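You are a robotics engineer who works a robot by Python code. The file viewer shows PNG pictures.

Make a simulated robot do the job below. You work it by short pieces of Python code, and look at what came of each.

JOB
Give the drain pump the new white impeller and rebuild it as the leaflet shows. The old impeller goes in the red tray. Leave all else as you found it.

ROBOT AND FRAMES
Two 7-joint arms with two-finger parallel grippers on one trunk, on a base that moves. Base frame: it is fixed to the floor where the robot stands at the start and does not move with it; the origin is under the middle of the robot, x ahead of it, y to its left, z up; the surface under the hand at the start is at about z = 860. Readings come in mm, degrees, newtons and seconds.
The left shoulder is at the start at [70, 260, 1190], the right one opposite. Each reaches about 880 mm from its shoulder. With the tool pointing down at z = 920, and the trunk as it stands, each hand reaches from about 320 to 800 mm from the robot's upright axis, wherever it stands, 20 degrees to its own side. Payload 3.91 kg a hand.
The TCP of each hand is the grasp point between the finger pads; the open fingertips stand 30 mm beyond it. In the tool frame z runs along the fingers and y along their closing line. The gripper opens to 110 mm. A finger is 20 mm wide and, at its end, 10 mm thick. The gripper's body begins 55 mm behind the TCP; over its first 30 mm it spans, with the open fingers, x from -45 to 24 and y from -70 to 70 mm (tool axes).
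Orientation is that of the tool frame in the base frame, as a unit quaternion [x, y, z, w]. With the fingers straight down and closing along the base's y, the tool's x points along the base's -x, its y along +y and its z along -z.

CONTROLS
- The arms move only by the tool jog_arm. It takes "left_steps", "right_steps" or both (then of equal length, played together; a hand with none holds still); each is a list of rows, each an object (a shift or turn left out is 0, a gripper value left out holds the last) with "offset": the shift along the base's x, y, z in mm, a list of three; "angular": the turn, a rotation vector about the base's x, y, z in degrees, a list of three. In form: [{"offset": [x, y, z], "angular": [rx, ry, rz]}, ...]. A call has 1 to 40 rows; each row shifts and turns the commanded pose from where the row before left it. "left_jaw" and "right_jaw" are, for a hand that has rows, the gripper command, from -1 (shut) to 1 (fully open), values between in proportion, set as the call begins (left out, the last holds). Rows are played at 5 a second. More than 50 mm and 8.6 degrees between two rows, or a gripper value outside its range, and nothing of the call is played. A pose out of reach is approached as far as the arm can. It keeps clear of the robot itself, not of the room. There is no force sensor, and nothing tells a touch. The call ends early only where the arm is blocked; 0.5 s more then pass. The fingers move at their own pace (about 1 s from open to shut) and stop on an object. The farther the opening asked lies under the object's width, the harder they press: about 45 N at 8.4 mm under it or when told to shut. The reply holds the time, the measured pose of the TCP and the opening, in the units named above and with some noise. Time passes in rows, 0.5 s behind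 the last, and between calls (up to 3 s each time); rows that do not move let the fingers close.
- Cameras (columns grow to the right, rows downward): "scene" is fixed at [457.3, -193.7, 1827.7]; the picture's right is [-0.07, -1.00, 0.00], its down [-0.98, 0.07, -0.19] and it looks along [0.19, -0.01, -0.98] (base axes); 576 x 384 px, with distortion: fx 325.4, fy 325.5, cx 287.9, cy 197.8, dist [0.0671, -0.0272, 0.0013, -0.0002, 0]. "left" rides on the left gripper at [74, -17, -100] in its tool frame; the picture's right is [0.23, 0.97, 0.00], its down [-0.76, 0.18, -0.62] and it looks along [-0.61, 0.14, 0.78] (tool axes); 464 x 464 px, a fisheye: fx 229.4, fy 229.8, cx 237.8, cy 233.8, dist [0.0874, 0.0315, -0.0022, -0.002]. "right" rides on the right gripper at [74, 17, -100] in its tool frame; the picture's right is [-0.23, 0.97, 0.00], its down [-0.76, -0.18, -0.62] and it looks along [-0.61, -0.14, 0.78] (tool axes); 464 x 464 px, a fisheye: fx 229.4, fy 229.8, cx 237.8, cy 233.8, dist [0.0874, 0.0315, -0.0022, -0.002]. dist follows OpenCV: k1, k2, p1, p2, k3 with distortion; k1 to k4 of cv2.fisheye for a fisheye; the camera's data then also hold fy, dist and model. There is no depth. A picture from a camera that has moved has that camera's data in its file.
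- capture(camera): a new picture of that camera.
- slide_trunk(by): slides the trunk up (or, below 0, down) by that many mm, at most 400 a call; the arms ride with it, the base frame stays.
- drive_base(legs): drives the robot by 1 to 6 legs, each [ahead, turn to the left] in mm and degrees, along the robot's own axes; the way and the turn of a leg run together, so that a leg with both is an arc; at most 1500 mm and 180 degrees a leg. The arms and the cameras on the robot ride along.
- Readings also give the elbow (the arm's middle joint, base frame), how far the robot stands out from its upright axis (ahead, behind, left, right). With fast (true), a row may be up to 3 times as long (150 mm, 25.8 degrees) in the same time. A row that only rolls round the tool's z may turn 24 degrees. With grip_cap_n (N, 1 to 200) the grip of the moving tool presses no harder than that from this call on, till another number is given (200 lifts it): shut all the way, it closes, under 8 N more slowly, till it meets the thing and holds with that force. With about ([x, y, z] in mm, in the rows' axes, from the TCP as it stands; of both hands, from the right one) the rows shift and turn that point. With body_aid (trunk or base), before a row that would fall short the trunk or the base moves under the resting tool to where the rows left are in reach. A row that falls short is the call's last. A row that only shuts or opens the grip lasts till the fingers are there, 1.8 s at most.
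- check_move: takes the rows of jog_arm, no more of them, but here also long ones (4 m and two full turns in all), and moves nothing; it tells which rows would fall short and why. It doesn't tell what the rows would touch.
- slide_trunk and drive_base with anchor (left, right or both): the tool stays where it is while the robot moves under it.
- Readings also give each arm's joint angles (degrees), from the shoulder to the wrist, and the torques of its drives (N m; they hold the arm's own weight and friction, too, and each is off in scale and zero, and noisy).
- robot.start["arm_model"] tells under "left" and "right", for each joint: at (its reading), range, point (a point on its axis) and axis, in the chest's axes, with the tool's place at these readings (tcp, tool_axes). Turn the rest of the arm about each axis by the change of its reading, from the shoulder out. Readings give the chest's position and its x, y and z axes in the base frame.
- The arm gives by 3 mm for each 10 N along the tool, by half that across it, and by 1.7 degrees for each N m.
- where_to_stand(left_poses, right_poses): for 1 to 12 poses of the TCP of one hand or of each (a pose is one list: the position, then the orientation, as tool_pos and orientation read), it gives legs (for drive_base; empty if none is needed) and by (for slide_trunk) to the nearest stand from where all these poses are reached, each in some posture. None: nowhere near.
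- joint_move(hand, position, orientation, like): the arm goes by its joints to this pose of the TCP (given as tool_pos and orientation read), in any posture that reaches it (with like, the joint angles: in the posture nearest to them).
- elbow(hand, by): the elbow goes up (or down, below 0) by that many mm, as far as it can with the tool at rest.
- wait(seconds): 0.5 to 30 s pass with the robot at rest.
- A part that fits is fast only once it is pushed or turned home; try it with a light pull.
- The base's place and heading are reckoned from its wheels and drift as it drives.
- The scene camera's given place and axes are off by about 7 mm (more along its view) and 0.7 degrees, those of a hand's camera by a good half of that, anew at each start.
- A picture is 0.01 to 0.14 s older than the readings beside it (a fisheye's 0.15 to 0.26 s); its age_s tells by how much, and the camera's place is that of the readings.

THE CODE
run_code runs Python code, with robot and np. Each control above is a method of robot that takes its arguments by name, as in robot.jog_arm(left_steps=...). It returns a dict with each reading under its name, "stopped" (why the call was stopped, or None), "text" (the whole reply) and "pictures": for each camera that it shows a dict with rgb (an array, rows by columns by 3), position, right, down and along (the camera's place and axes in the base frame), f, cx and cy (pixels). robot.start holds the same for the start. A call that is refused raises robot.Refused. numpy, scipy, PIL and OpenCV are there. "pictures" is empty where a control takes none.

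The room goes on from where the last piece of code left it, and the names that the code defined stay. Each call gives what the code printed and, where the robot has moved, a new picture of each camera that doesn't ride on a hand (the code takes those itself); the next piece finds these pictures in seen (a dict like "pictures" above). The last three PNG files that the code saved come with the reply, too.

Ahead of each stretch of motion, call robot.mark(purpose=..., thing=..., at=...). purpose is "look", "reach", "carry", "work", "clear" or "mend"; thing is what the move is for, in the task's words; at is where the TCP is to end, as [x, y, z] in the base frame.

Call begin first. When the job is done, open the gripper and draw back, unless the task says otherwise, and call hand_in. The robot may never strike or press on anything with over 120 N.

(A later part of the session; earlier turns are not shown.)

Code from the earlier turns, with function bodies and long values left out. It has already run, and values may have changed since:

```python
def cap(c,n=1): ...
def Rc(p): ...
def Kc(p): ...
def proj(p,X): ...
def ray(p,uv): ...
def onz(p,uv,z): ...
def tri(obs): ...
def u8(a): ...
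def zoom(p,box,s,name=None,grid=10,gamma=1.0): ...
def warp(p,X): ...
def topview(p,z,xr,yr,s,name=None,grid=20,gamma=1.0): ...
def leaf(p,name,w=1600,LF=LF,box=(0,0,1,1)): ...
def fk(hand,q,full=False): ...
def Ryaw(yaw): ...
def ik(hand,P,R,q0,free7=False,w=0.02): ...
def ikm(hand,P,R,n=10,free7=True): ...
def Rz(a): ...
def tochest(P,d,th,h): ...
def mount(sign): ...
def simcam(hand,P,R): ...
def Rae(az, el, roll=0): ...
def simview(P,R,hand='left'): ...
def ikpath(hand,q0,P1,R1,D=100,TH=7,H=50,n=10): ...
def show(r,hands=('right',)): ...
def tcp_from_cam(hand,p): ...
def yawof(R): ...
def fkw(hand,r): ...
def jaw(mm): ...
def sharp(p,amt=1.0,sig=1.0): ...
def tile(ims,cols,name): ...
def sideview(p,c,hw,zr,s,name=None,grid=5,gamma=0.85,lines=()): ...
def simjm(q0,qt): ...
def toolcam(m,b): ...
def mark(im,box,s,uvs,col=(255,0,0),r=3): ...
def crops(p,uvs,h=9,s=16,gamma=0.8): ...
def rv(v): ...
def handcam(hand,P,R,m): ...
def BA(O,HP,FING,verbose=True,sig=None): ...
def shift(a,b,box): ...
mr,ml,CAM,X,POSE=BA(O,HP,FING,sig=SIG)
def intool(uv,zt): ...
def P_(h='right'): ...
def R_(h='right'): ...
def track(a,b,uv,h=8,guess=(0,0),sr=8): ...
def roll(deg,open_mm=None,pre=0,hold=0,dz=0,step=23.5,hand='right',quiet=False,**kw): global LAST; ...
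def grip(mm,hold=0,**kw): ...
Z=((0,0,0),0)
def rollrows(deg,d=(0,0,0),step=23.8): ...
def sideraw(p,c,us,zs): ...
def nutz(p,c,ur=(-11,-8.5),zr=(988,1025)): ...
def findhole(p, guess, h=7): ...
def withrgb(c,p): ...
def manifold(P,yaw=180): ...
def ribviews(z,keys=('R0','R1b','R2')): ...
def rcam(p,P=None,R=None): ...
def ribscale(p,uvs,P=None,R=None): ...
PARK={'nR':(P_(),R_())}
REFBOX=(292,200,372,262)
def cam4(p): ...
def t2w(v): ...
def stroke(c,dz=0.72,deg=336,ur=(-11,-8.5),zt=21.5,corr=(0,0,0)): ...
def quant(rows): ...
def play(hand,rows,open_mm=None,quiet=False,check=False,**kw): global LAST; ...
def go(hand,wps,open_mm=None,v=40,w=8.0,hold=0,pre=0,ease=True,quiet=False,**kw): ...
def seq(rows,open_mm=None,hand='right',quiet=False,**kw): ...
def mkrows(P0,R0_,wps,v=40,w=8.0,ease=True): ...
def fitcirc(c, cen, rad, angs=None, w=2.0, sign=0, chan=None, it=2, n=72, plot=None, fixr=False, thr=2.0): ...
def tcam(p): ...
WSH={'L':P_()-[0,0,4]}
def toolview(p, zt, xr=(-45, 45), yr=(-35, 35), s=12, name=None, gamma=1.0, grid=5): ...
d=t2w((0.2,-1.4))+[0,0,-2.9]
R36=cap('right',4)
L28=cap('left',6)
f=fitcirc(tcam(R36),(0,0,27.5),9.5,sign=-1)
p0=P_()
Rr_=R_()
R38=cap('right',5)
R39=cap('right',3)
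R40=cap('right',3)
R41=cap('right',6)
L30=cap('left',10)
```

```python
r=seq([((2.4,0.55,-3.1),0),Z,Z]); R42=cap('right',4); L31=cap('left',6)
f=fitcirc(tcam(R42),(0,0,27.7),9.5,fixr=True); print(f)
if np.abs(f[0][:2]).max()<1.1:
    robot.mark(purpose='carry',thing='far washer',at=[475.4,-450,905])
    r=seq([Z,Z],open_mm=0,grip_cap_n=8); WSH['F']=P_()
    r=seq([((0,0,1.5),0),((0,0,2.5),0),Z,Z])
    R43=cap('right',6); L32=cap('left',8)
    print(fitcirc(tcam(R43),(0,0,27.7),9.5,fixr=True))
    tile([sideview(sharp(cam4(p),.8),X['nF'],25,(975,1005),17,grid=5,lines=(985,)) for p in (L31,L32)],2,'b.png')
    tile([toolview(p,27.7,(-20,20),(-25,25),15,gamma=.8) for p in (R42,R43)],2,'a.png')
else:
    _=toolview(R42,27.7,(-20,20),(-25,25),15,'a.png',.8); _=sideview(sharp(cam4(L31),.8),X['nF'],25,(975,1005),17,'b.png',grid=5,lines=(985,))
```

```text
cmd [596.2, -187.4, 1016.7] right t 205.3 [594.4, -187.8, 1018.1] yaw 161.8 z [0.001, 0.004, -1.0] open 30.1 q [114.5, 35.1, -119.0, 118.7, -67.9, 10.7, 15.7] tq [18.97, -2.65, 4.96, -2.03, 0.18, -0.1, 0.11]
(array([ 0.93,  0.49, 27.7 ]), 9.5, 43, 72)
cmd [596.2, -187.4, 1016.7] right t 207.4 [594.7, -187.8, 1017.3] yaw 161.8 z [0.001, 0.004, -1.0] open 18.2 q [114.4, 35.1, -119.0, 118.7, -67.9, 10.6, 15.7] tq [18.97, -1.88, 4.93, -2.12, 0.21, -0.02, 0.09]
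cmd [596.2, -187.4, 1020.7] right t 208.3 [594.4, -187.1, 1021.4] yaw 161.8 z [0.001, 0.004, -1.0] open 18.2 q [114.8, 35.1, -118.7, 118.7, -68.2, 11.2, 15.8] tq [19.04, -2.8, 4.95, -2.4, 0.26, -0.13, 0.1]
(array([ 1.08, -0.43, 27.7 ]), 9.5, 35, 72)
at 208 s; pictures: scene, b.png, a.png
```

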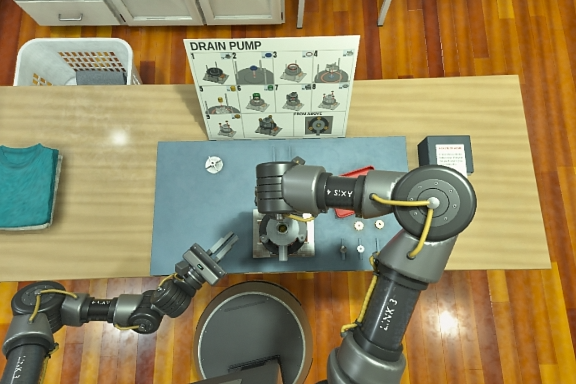

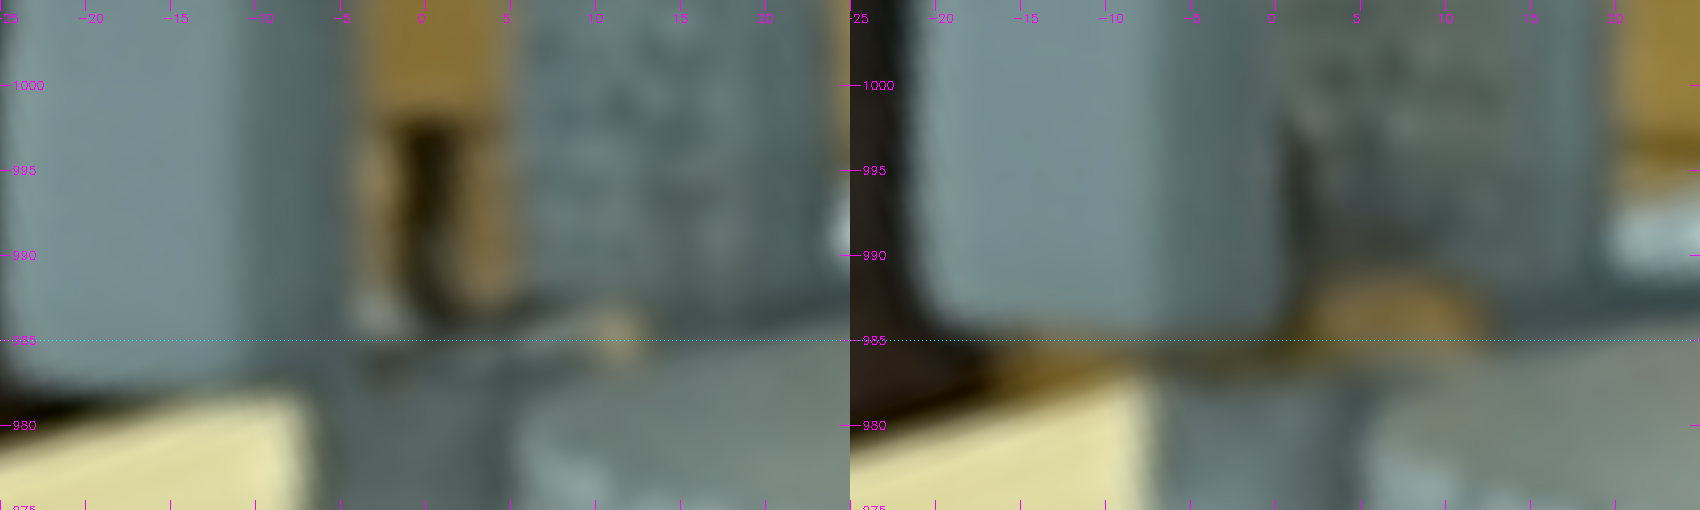

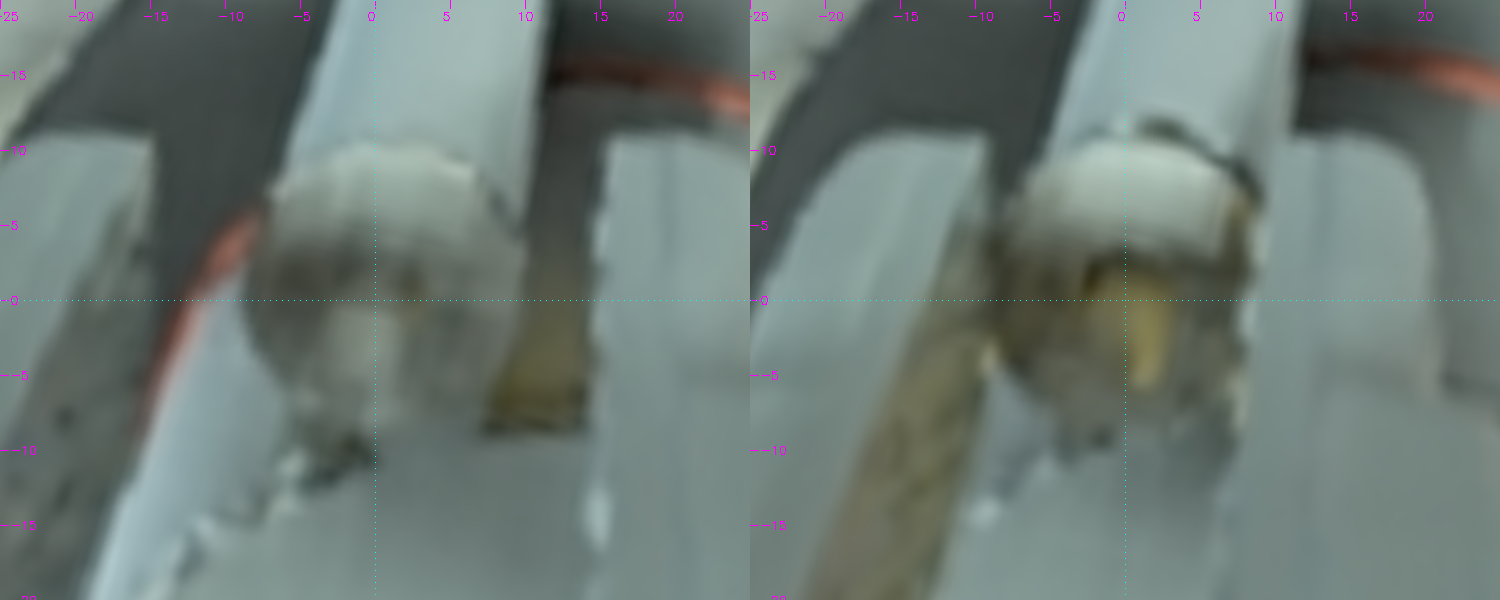

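```python
p0=P_(); Rr_=R_()
r=go('right',[(p0+[0,0,13],Rr_,6),(p0+[0,0,30],Rr_,14),(np.array([578,-235,1058]),Ryaw(165),40),(np.array([515,-365,1030]),Ryaw(171),42),(np.array([478,-445,960]),Ryaw(176),42),(np.array([475.4,-450,932]),Ryaw(176.8),30),(np.array([475.4,-450,911]),Ryaw(176.8),10)],hold=3)
R44=cap('right',5); L33=cap('left',12)
tile([toolview(R44,37,(-40,40),(-65,30),10,gamma=.8),toolview(R44,28,(-40,40),(-25,25),10,gamma=.8)],2,'a.png')
_=sideview(sharp(cam4(L33),.8),X['inl'],75,(905,1020),9,'b.png',grid=10)
```

```text
cmd [475.4, -450.0, 911.0] right t 214.6 [473.7, -451.0, 911.1] yaw 176.4 z [-0.004, -0.004, -1.0] open 18.2 q [120.6, 82.8, -138.3, 126.2, -73.6, -7.5, -38.5] tq [9.96, -11.68, 5.62, -0.31, 0.31, -0.16, 0.02]
at 215 s; pictures: scene, a.png, b.png
```

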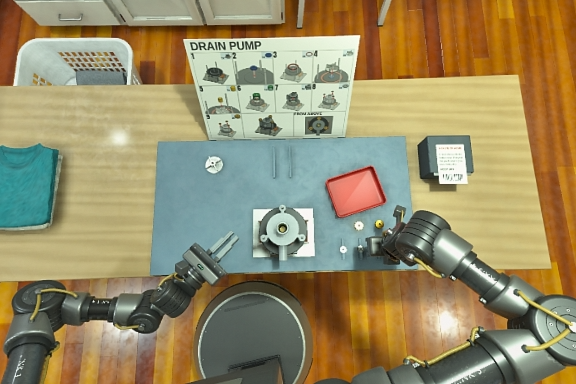

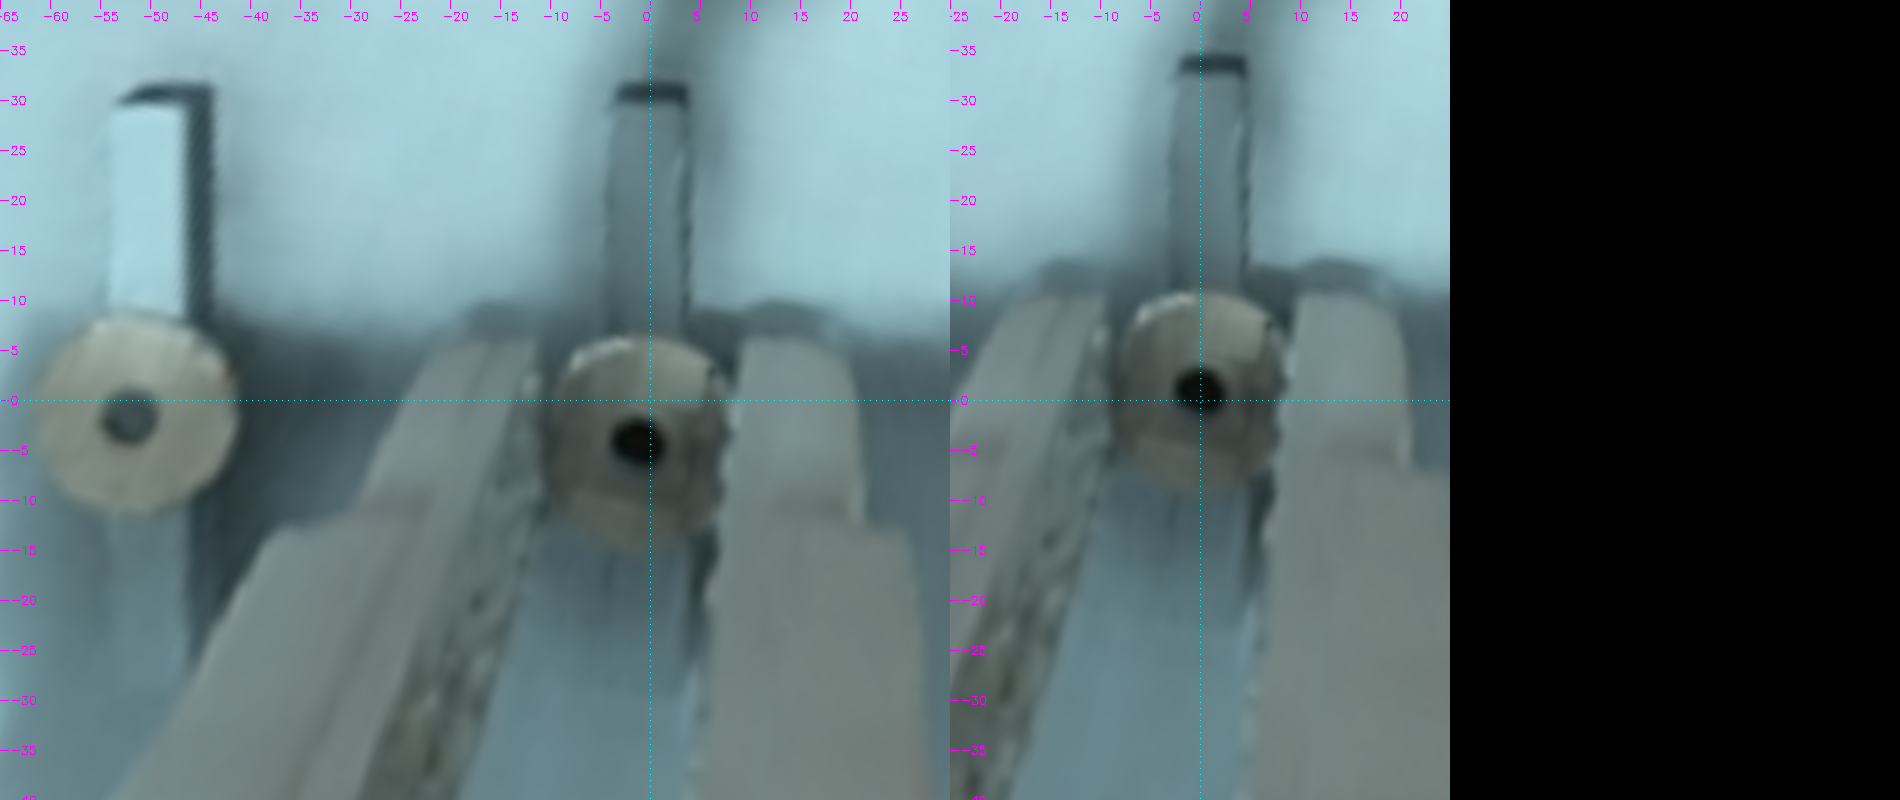

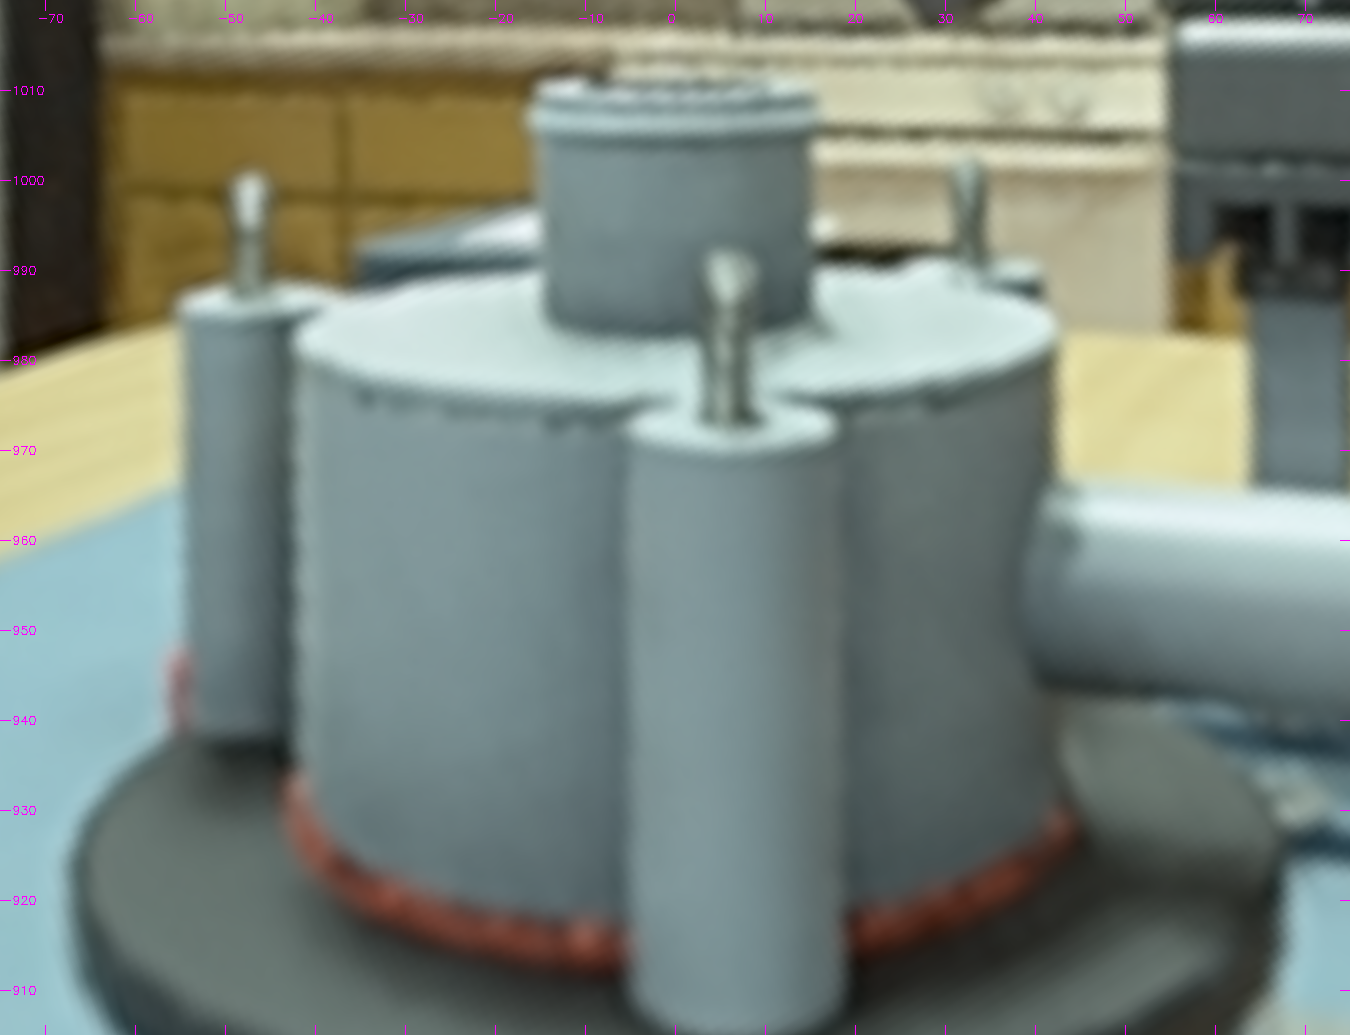

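```python
r=go('right',[(P_()+[0,0,-6.0],R_(),2.1)],hold=2,ease=False)
PARK['wF']=(P_(),R_())
robot.mark(purpose='clear',thing='far washer',at=[475,-450,930])
r=seq([Z,Z],open_mm=30)
R45=cap('right',3)
robot.mark(purpose='reach',thing='pump cover',at=[540.5,-184,1025])
r=go('right',[(P_()+[0,0,18],R_(),16),((485,-425,990),Ryaw(168),42)],ease=False,quiet=True)
r=go('right',[((510,-320,1062),Ryaw(145),45),((537,-200,1066),Ryaw(123),42),((540.5,-184,1054),Ryaw(119),20),((540.5,-184,1025.5),Ryaw(119),10)],open_mm=46,hold=3)
R46=cap('right',6); L34=cap('left',10)
tile([toolview(R45,28,(-25,25),(-25,25),14),zoom(R46,(100,80,380,290),4,grid=20)],2,'a.png')
_=sideview(sharp(cam4(L34),.8),X['inl'],45,(975,1030),16,'b.png',grid=5)
```

```text
cmd [475.4, -450.0, 905.0] right t 218.3 [475.4, -449.8, 907.1] yaw 176.4 z [-0.002, -0.004, -1.0] open 18.2 q [119.5, 82.0, -139.7, 125.3, -71.1, -8.4, -39.2] tq [7.54, -6.1, 3.65, 0.44, 0.02, 0.04, 0.09]
cmd [475.4, -450.0, 905.0] right t 219.3 [474.7, -450.9, 905.4] yaw 176.8 z [-0.002, -0.002, -1.0] open 30.3 q [119.9, 82.5, -138.9, 125.6, -72.2, -8.0, -39.6] tq [9.03, -9.06, 4.77, 0.2, 0.22, -0.07, 0.12]
cmd [540.5, -184.0, 1025.5] right t 223.3 [539.7, -183.8, 1026.2] yaw 118.8 z [-0.002, -0.003, -1.0] open 46.1 q [117.0, 35.4, -117.8, 131.3, -67.4, 9.2, 70.4] tq [17.73, -1.89, 4.67, -1.87, 0.15, -0.04, 0.07]
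at 223 s; pictures: scene, b.png
```

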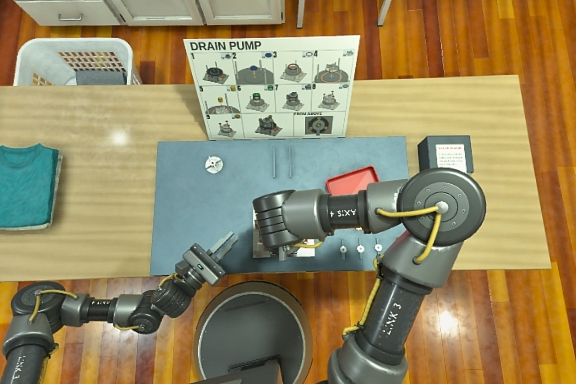

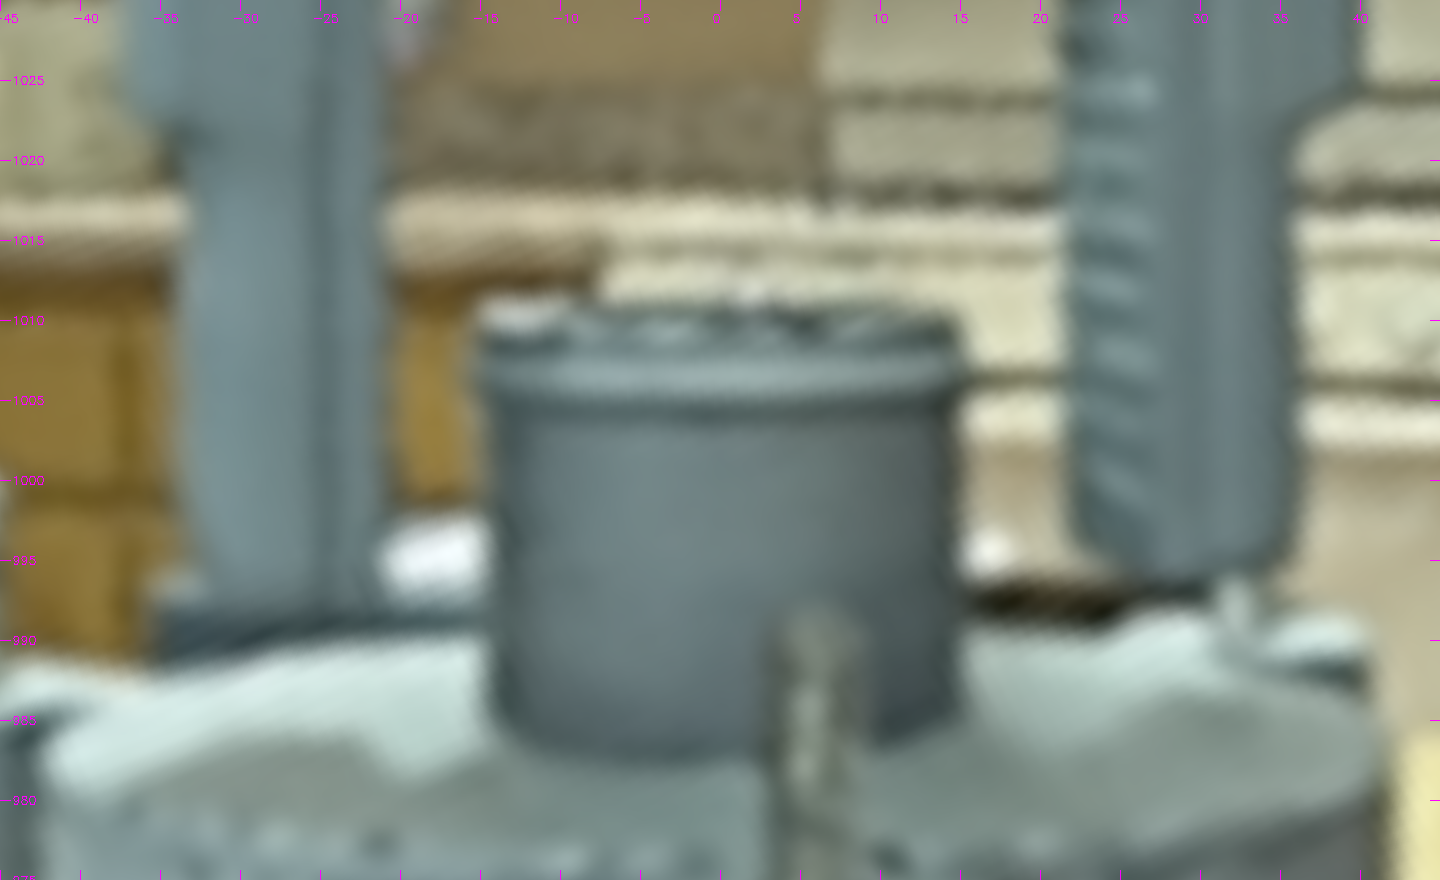

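```python
_=zoom(R46,(80,60,400,290),4.5,'c.png',grid=20)
_=toolview(R45,28,(-25,25),(-25,25),14,'a.png')
print(fitcirc(tcam(R46),(0,0,14),12,w=3,sign=1),fitcirc(tcam(R46),(0,0,14),15,w=2))
```

```text
(array([ 0.61, -1.4 , 14.  ]), 11.67, 72, 72) (array([ 0.93, -1.34, 14.  ]), 14.94, 51, 72)
at 223 s; pictures: c.png, a.png
```

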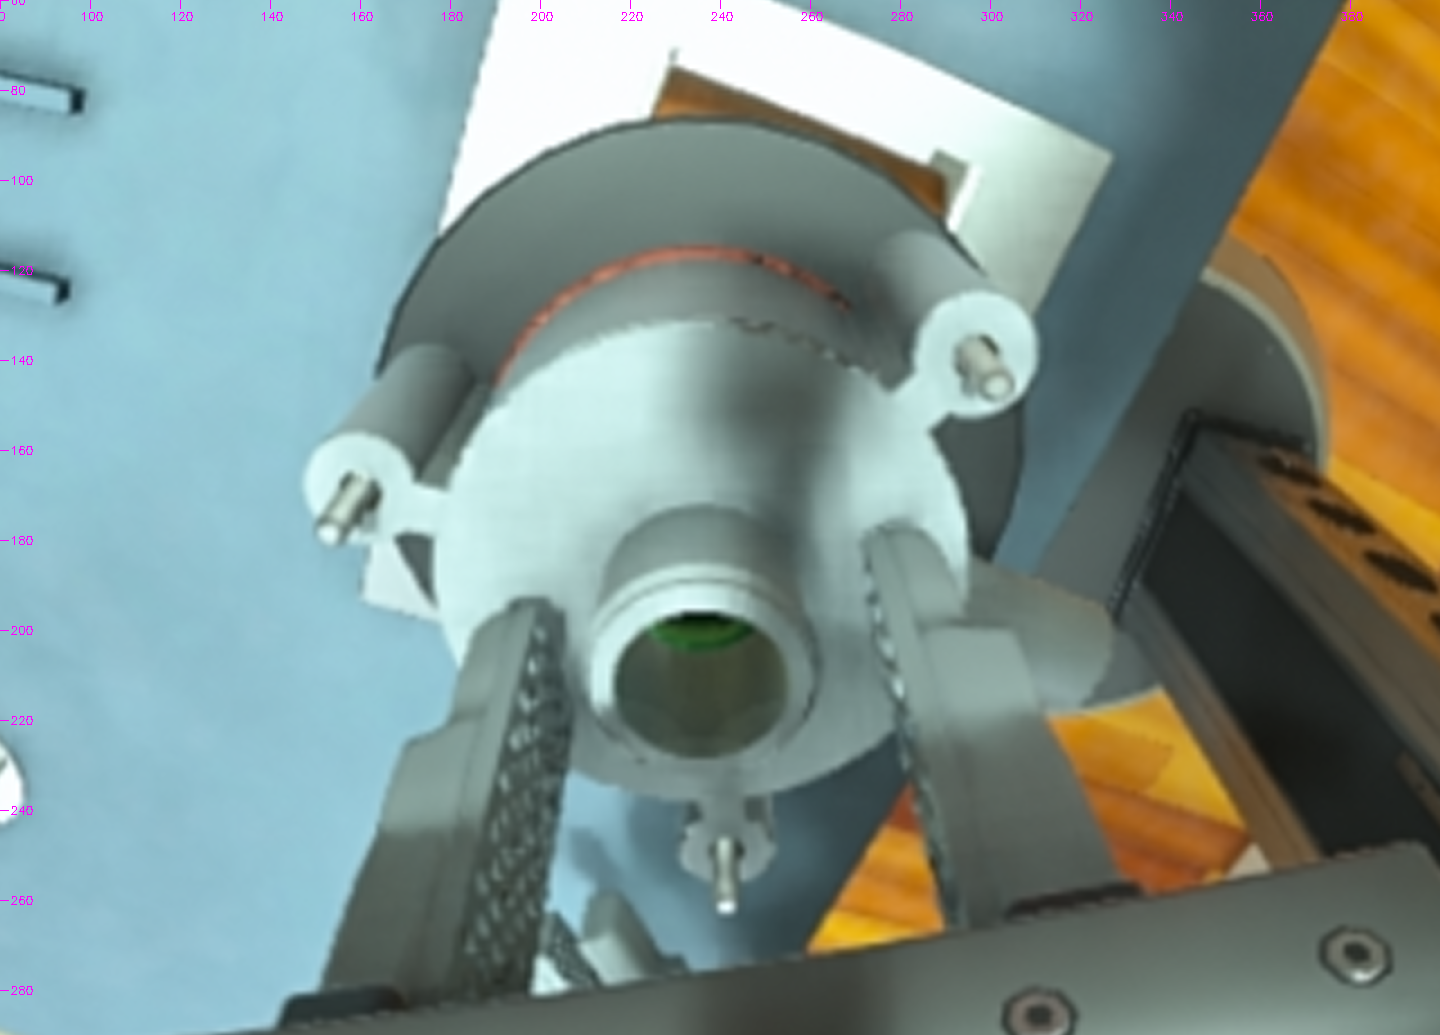

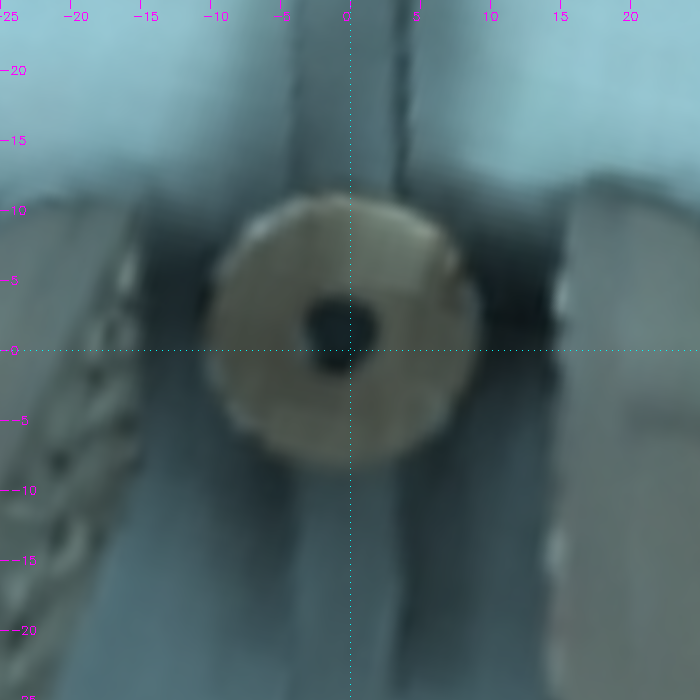

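```python
r=seq([(t2w((0.5,-1.3))+[0,0,-3],0),Z,Z]); R47=cap('right',4)
print(fitcirc(tcam(R47),(0,0,11.3),11.7,w=2,sign=1))
robot.mark(purpose='carry',thing='pump cover',at=[670,-55,962])
r=seq([Z,Z],open_mm=0,grip_cap_n=200); COV0=(P_(),R_()); R48=cap('right',6); L35=cap('left',6)
print(fitcirc(tcam(R48),(0,0,11.3),11.7,w=2,sign=1))
r=seq([((0,0,2),0),((0,0,4),0),((0,0,6),0),Z,Z]); R49=cap('right',4); L36=cap('left',8)
print(fitcirc(tcam(R49),(0,0,11.3),11.7,w=2,sign=1),shift(L35,L36,REFBOX))
_=zoom(R49,(120,70,360,290),5,'a.png',grid=20)
_=sideview(sharp(cam4(L36),.8),X['inl'],75,(895,1030),9,'b.png',grid=10)
```

```text
cmd [541.9, -183.8, 1022.5] right t 224.0 [540.2, -182.9, 1023.8] yaw 118.8 z [-0.002, -0.003, -1.0] open 46.1 q [116.5, 35.2, -117.9, 130.9, -67.3, 8.7, 70.2] tq [18.08, -2.22, 4.56, -1.85, 0.14, 0.0, 0.14]
(array([ 0.51, -0.06, 11.3 ]), 11.69, 72, 72)
cmd [541.9, -183.8, 1022.5] right t 225.0 [540.2, -183.0, 1023.7] yaw 118.8 z [-0.002, -0.003, -1.0] open 29.2 q [116.4, 35.2, -117.9, 130.9, -67.3, 8.7, 70.1] tq [17.52, -2.45, 4.33, -1.94, 0.15, -0.11, 0.12]
(array([ 0.35, -0.14, 11.3 ]), 11.66, 71, 72)
cmd [541.9, -183.8, 1034.5] right t 226.1 [541.6, -183.5, 1036.1] yaw 118.8 z [-0.002, -0.003, -1.0] open 29.2 q [118.6, 35.3, -118.1, 131.2, -67.1, 10.7, 70.2] tq [17.55, -2.31, 4.75, -2.26, 0.15, -0.03, 0.08]
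(array([ 0.34, -0.17, 11.3 ]), 11.66, 65, 72) (array([0.14, 0.02], dtype=float32), 0.98)
at 226 s; pictures: scene, a.png, b.png
```

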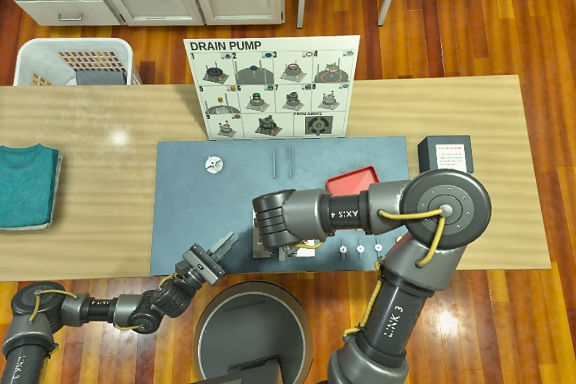

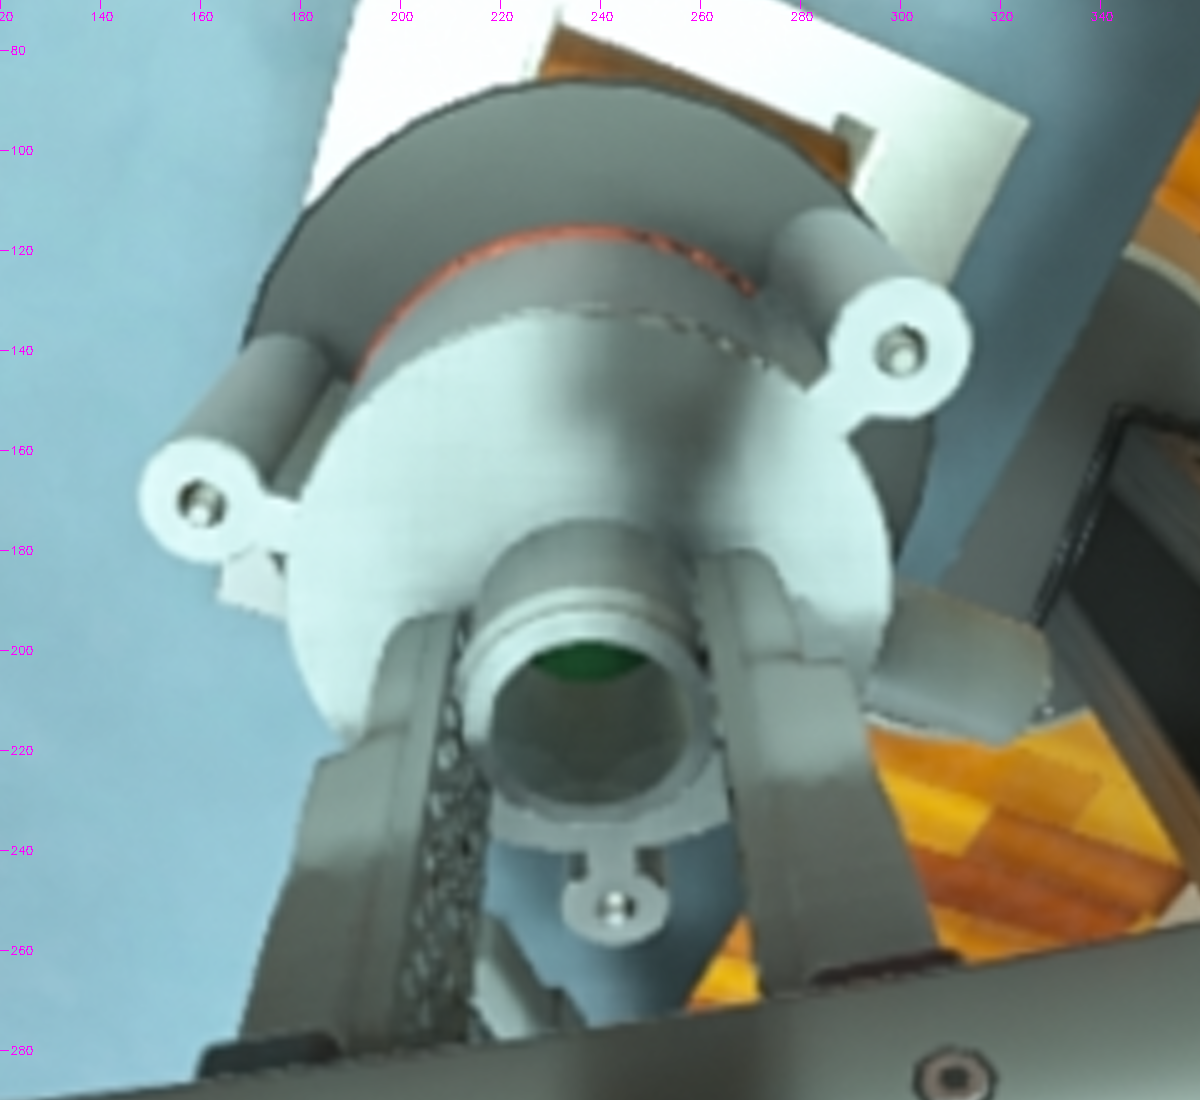

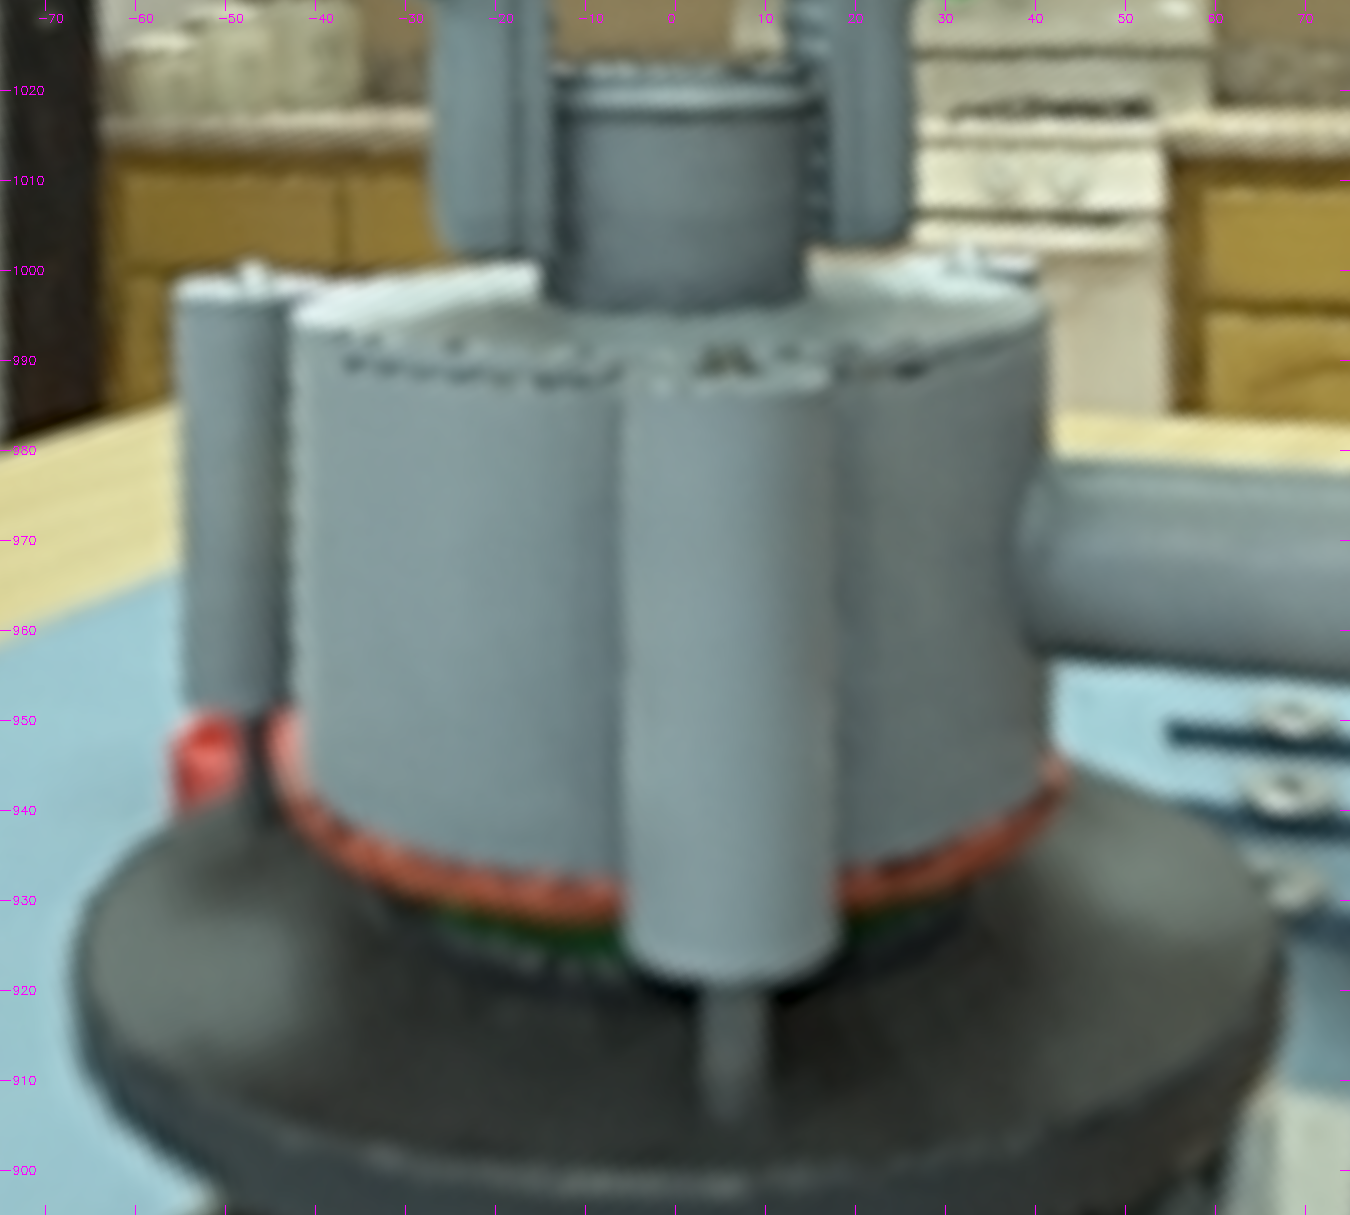

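```python
r=go('right',[(P_()+[0,0,56],R_(),8)],hold=2); R50=cap('right',5); L37=cap('left',8); COV1=(P_(),R_())
r=go('right',[(P_()+[0,0,24],R_(),8)],hold=3); R51=cap('right',5); L38=cap('left',8); COV2=(P_(),R_())
print(shift(L35,L38,REFBOX))
_=zoom(R51,(120,70,360,290),5,'a.png',grid=20)
tile([sideview(sharp(cam4(p),.8),X['inl'],75,(905,1075),6,grid=10) for p in (L37,L38)],2,'b.png')
```

```text
cmd [541.9, -183.8, 1090.5] right t 228.2 [542.5, -183.6, 1091.6] yaw 118.8 z [-0.002, -0.003, -1.0] open 29.2 q [125.7, 36.0, -115.4, 130.6, -69.2, 19.6, 69.7] tq [16.51, -3.41, 4.31, -2.99, 0.23, -0.09, 0.1]
cmd [541.9, -183.8, 1114.5] right t 229.7 [541.3, -184.0, 1115.4] yaw 118.8 z [-0.002, -0.003, -1.0] open 29.2 q [128.6, 36.3, -114.0, 129.9, -70.6, 23.6, 69.0] tq [16.66, -3.38, 4.61, -3.85, 0.19, -0.1, 0.09]
(array([ 0.11, -0.03], dtype=float32), 0.841)
at 230 s; pictures: scene, a.png, b.png
```

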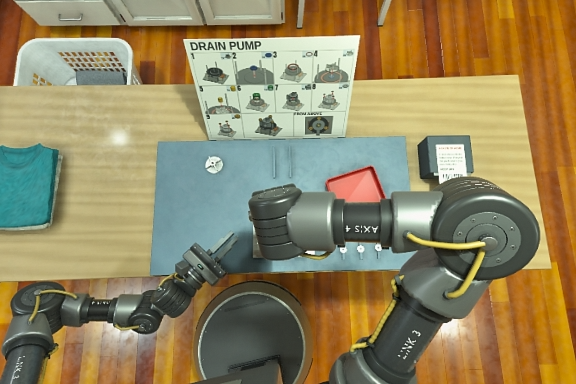

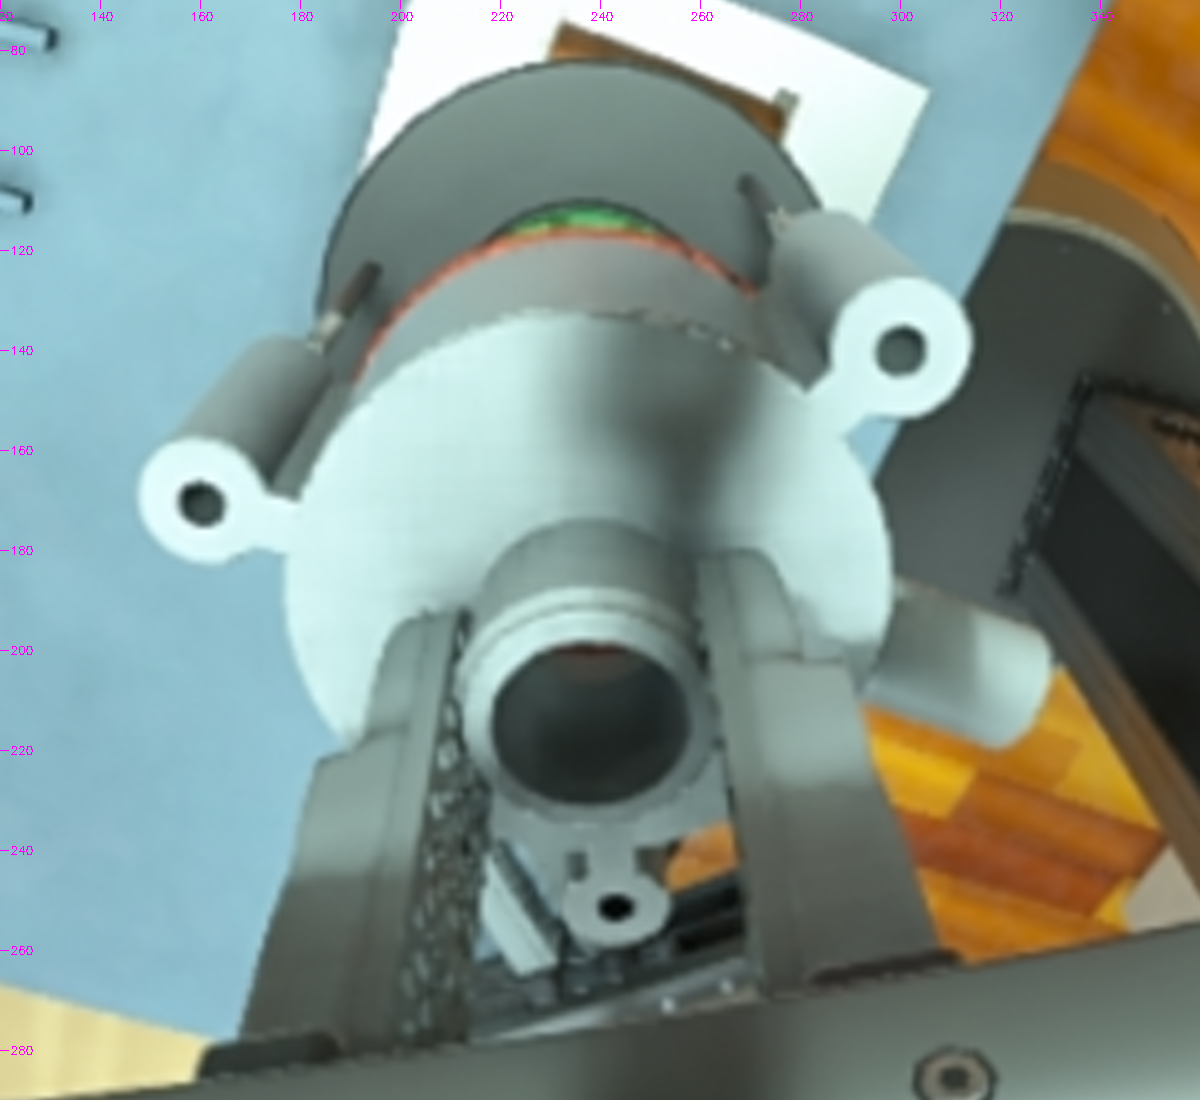

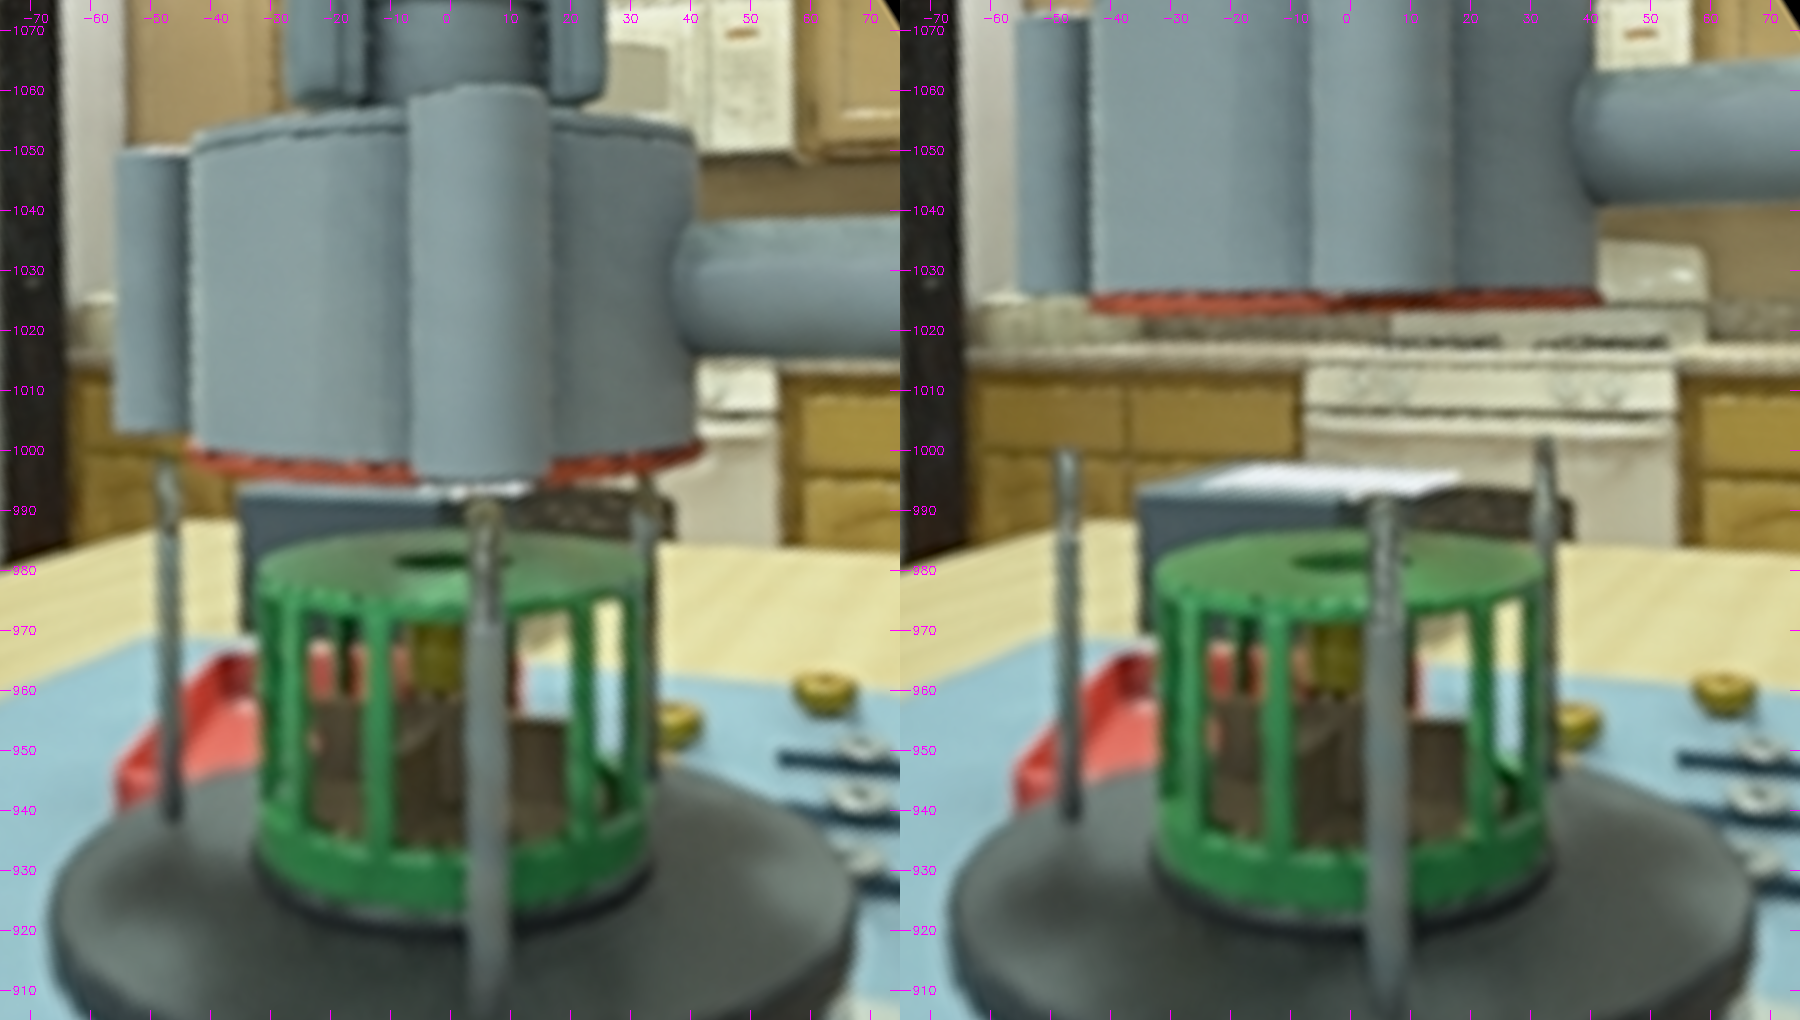

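```python
robot.mark(purpose='carry',thing='pump cover',at=[750,-197,965])
Rr_=R_()
r=go('right',[((600,-188,1118),Rr_,25),((700,-194,1105),Rr_,30),((745,-197,1045),Rr_,28),((750,-197,1000),Rr_,20),((750,-197,973),Rr_,10)],hold=3)
R52=cap('right',5); L39=cap('left',12); S1=cap('scene',4)
_=zoom(R52,(120,50,360,290),4.5,'a.png',grid=20)
_=sideview(sharp(cam4(L39),.8),(750,-197),90,(840,980),7,'b.png',grid=10)
_=sideview(sharp(cam4(L39),.8),X['inl'],60,(910,1005),13,'c.png',grid=5)
```

```text
cmd [750.0, -197.0, 973.0] right t 233.6 [749.1, -198.0, 973.0] yaw 118.8 z [-0.002, -0.003, -1.0] open 29.2 q [104.6, 23.8, -125.2, 75.3, -65.0, 20.1, 29.8] tq [24.58, -0.37, 4.79, -3.21, 0.23, -0.05, 0.11]
at 234 s; pictures: scene, a.png, b.png, c.png
```

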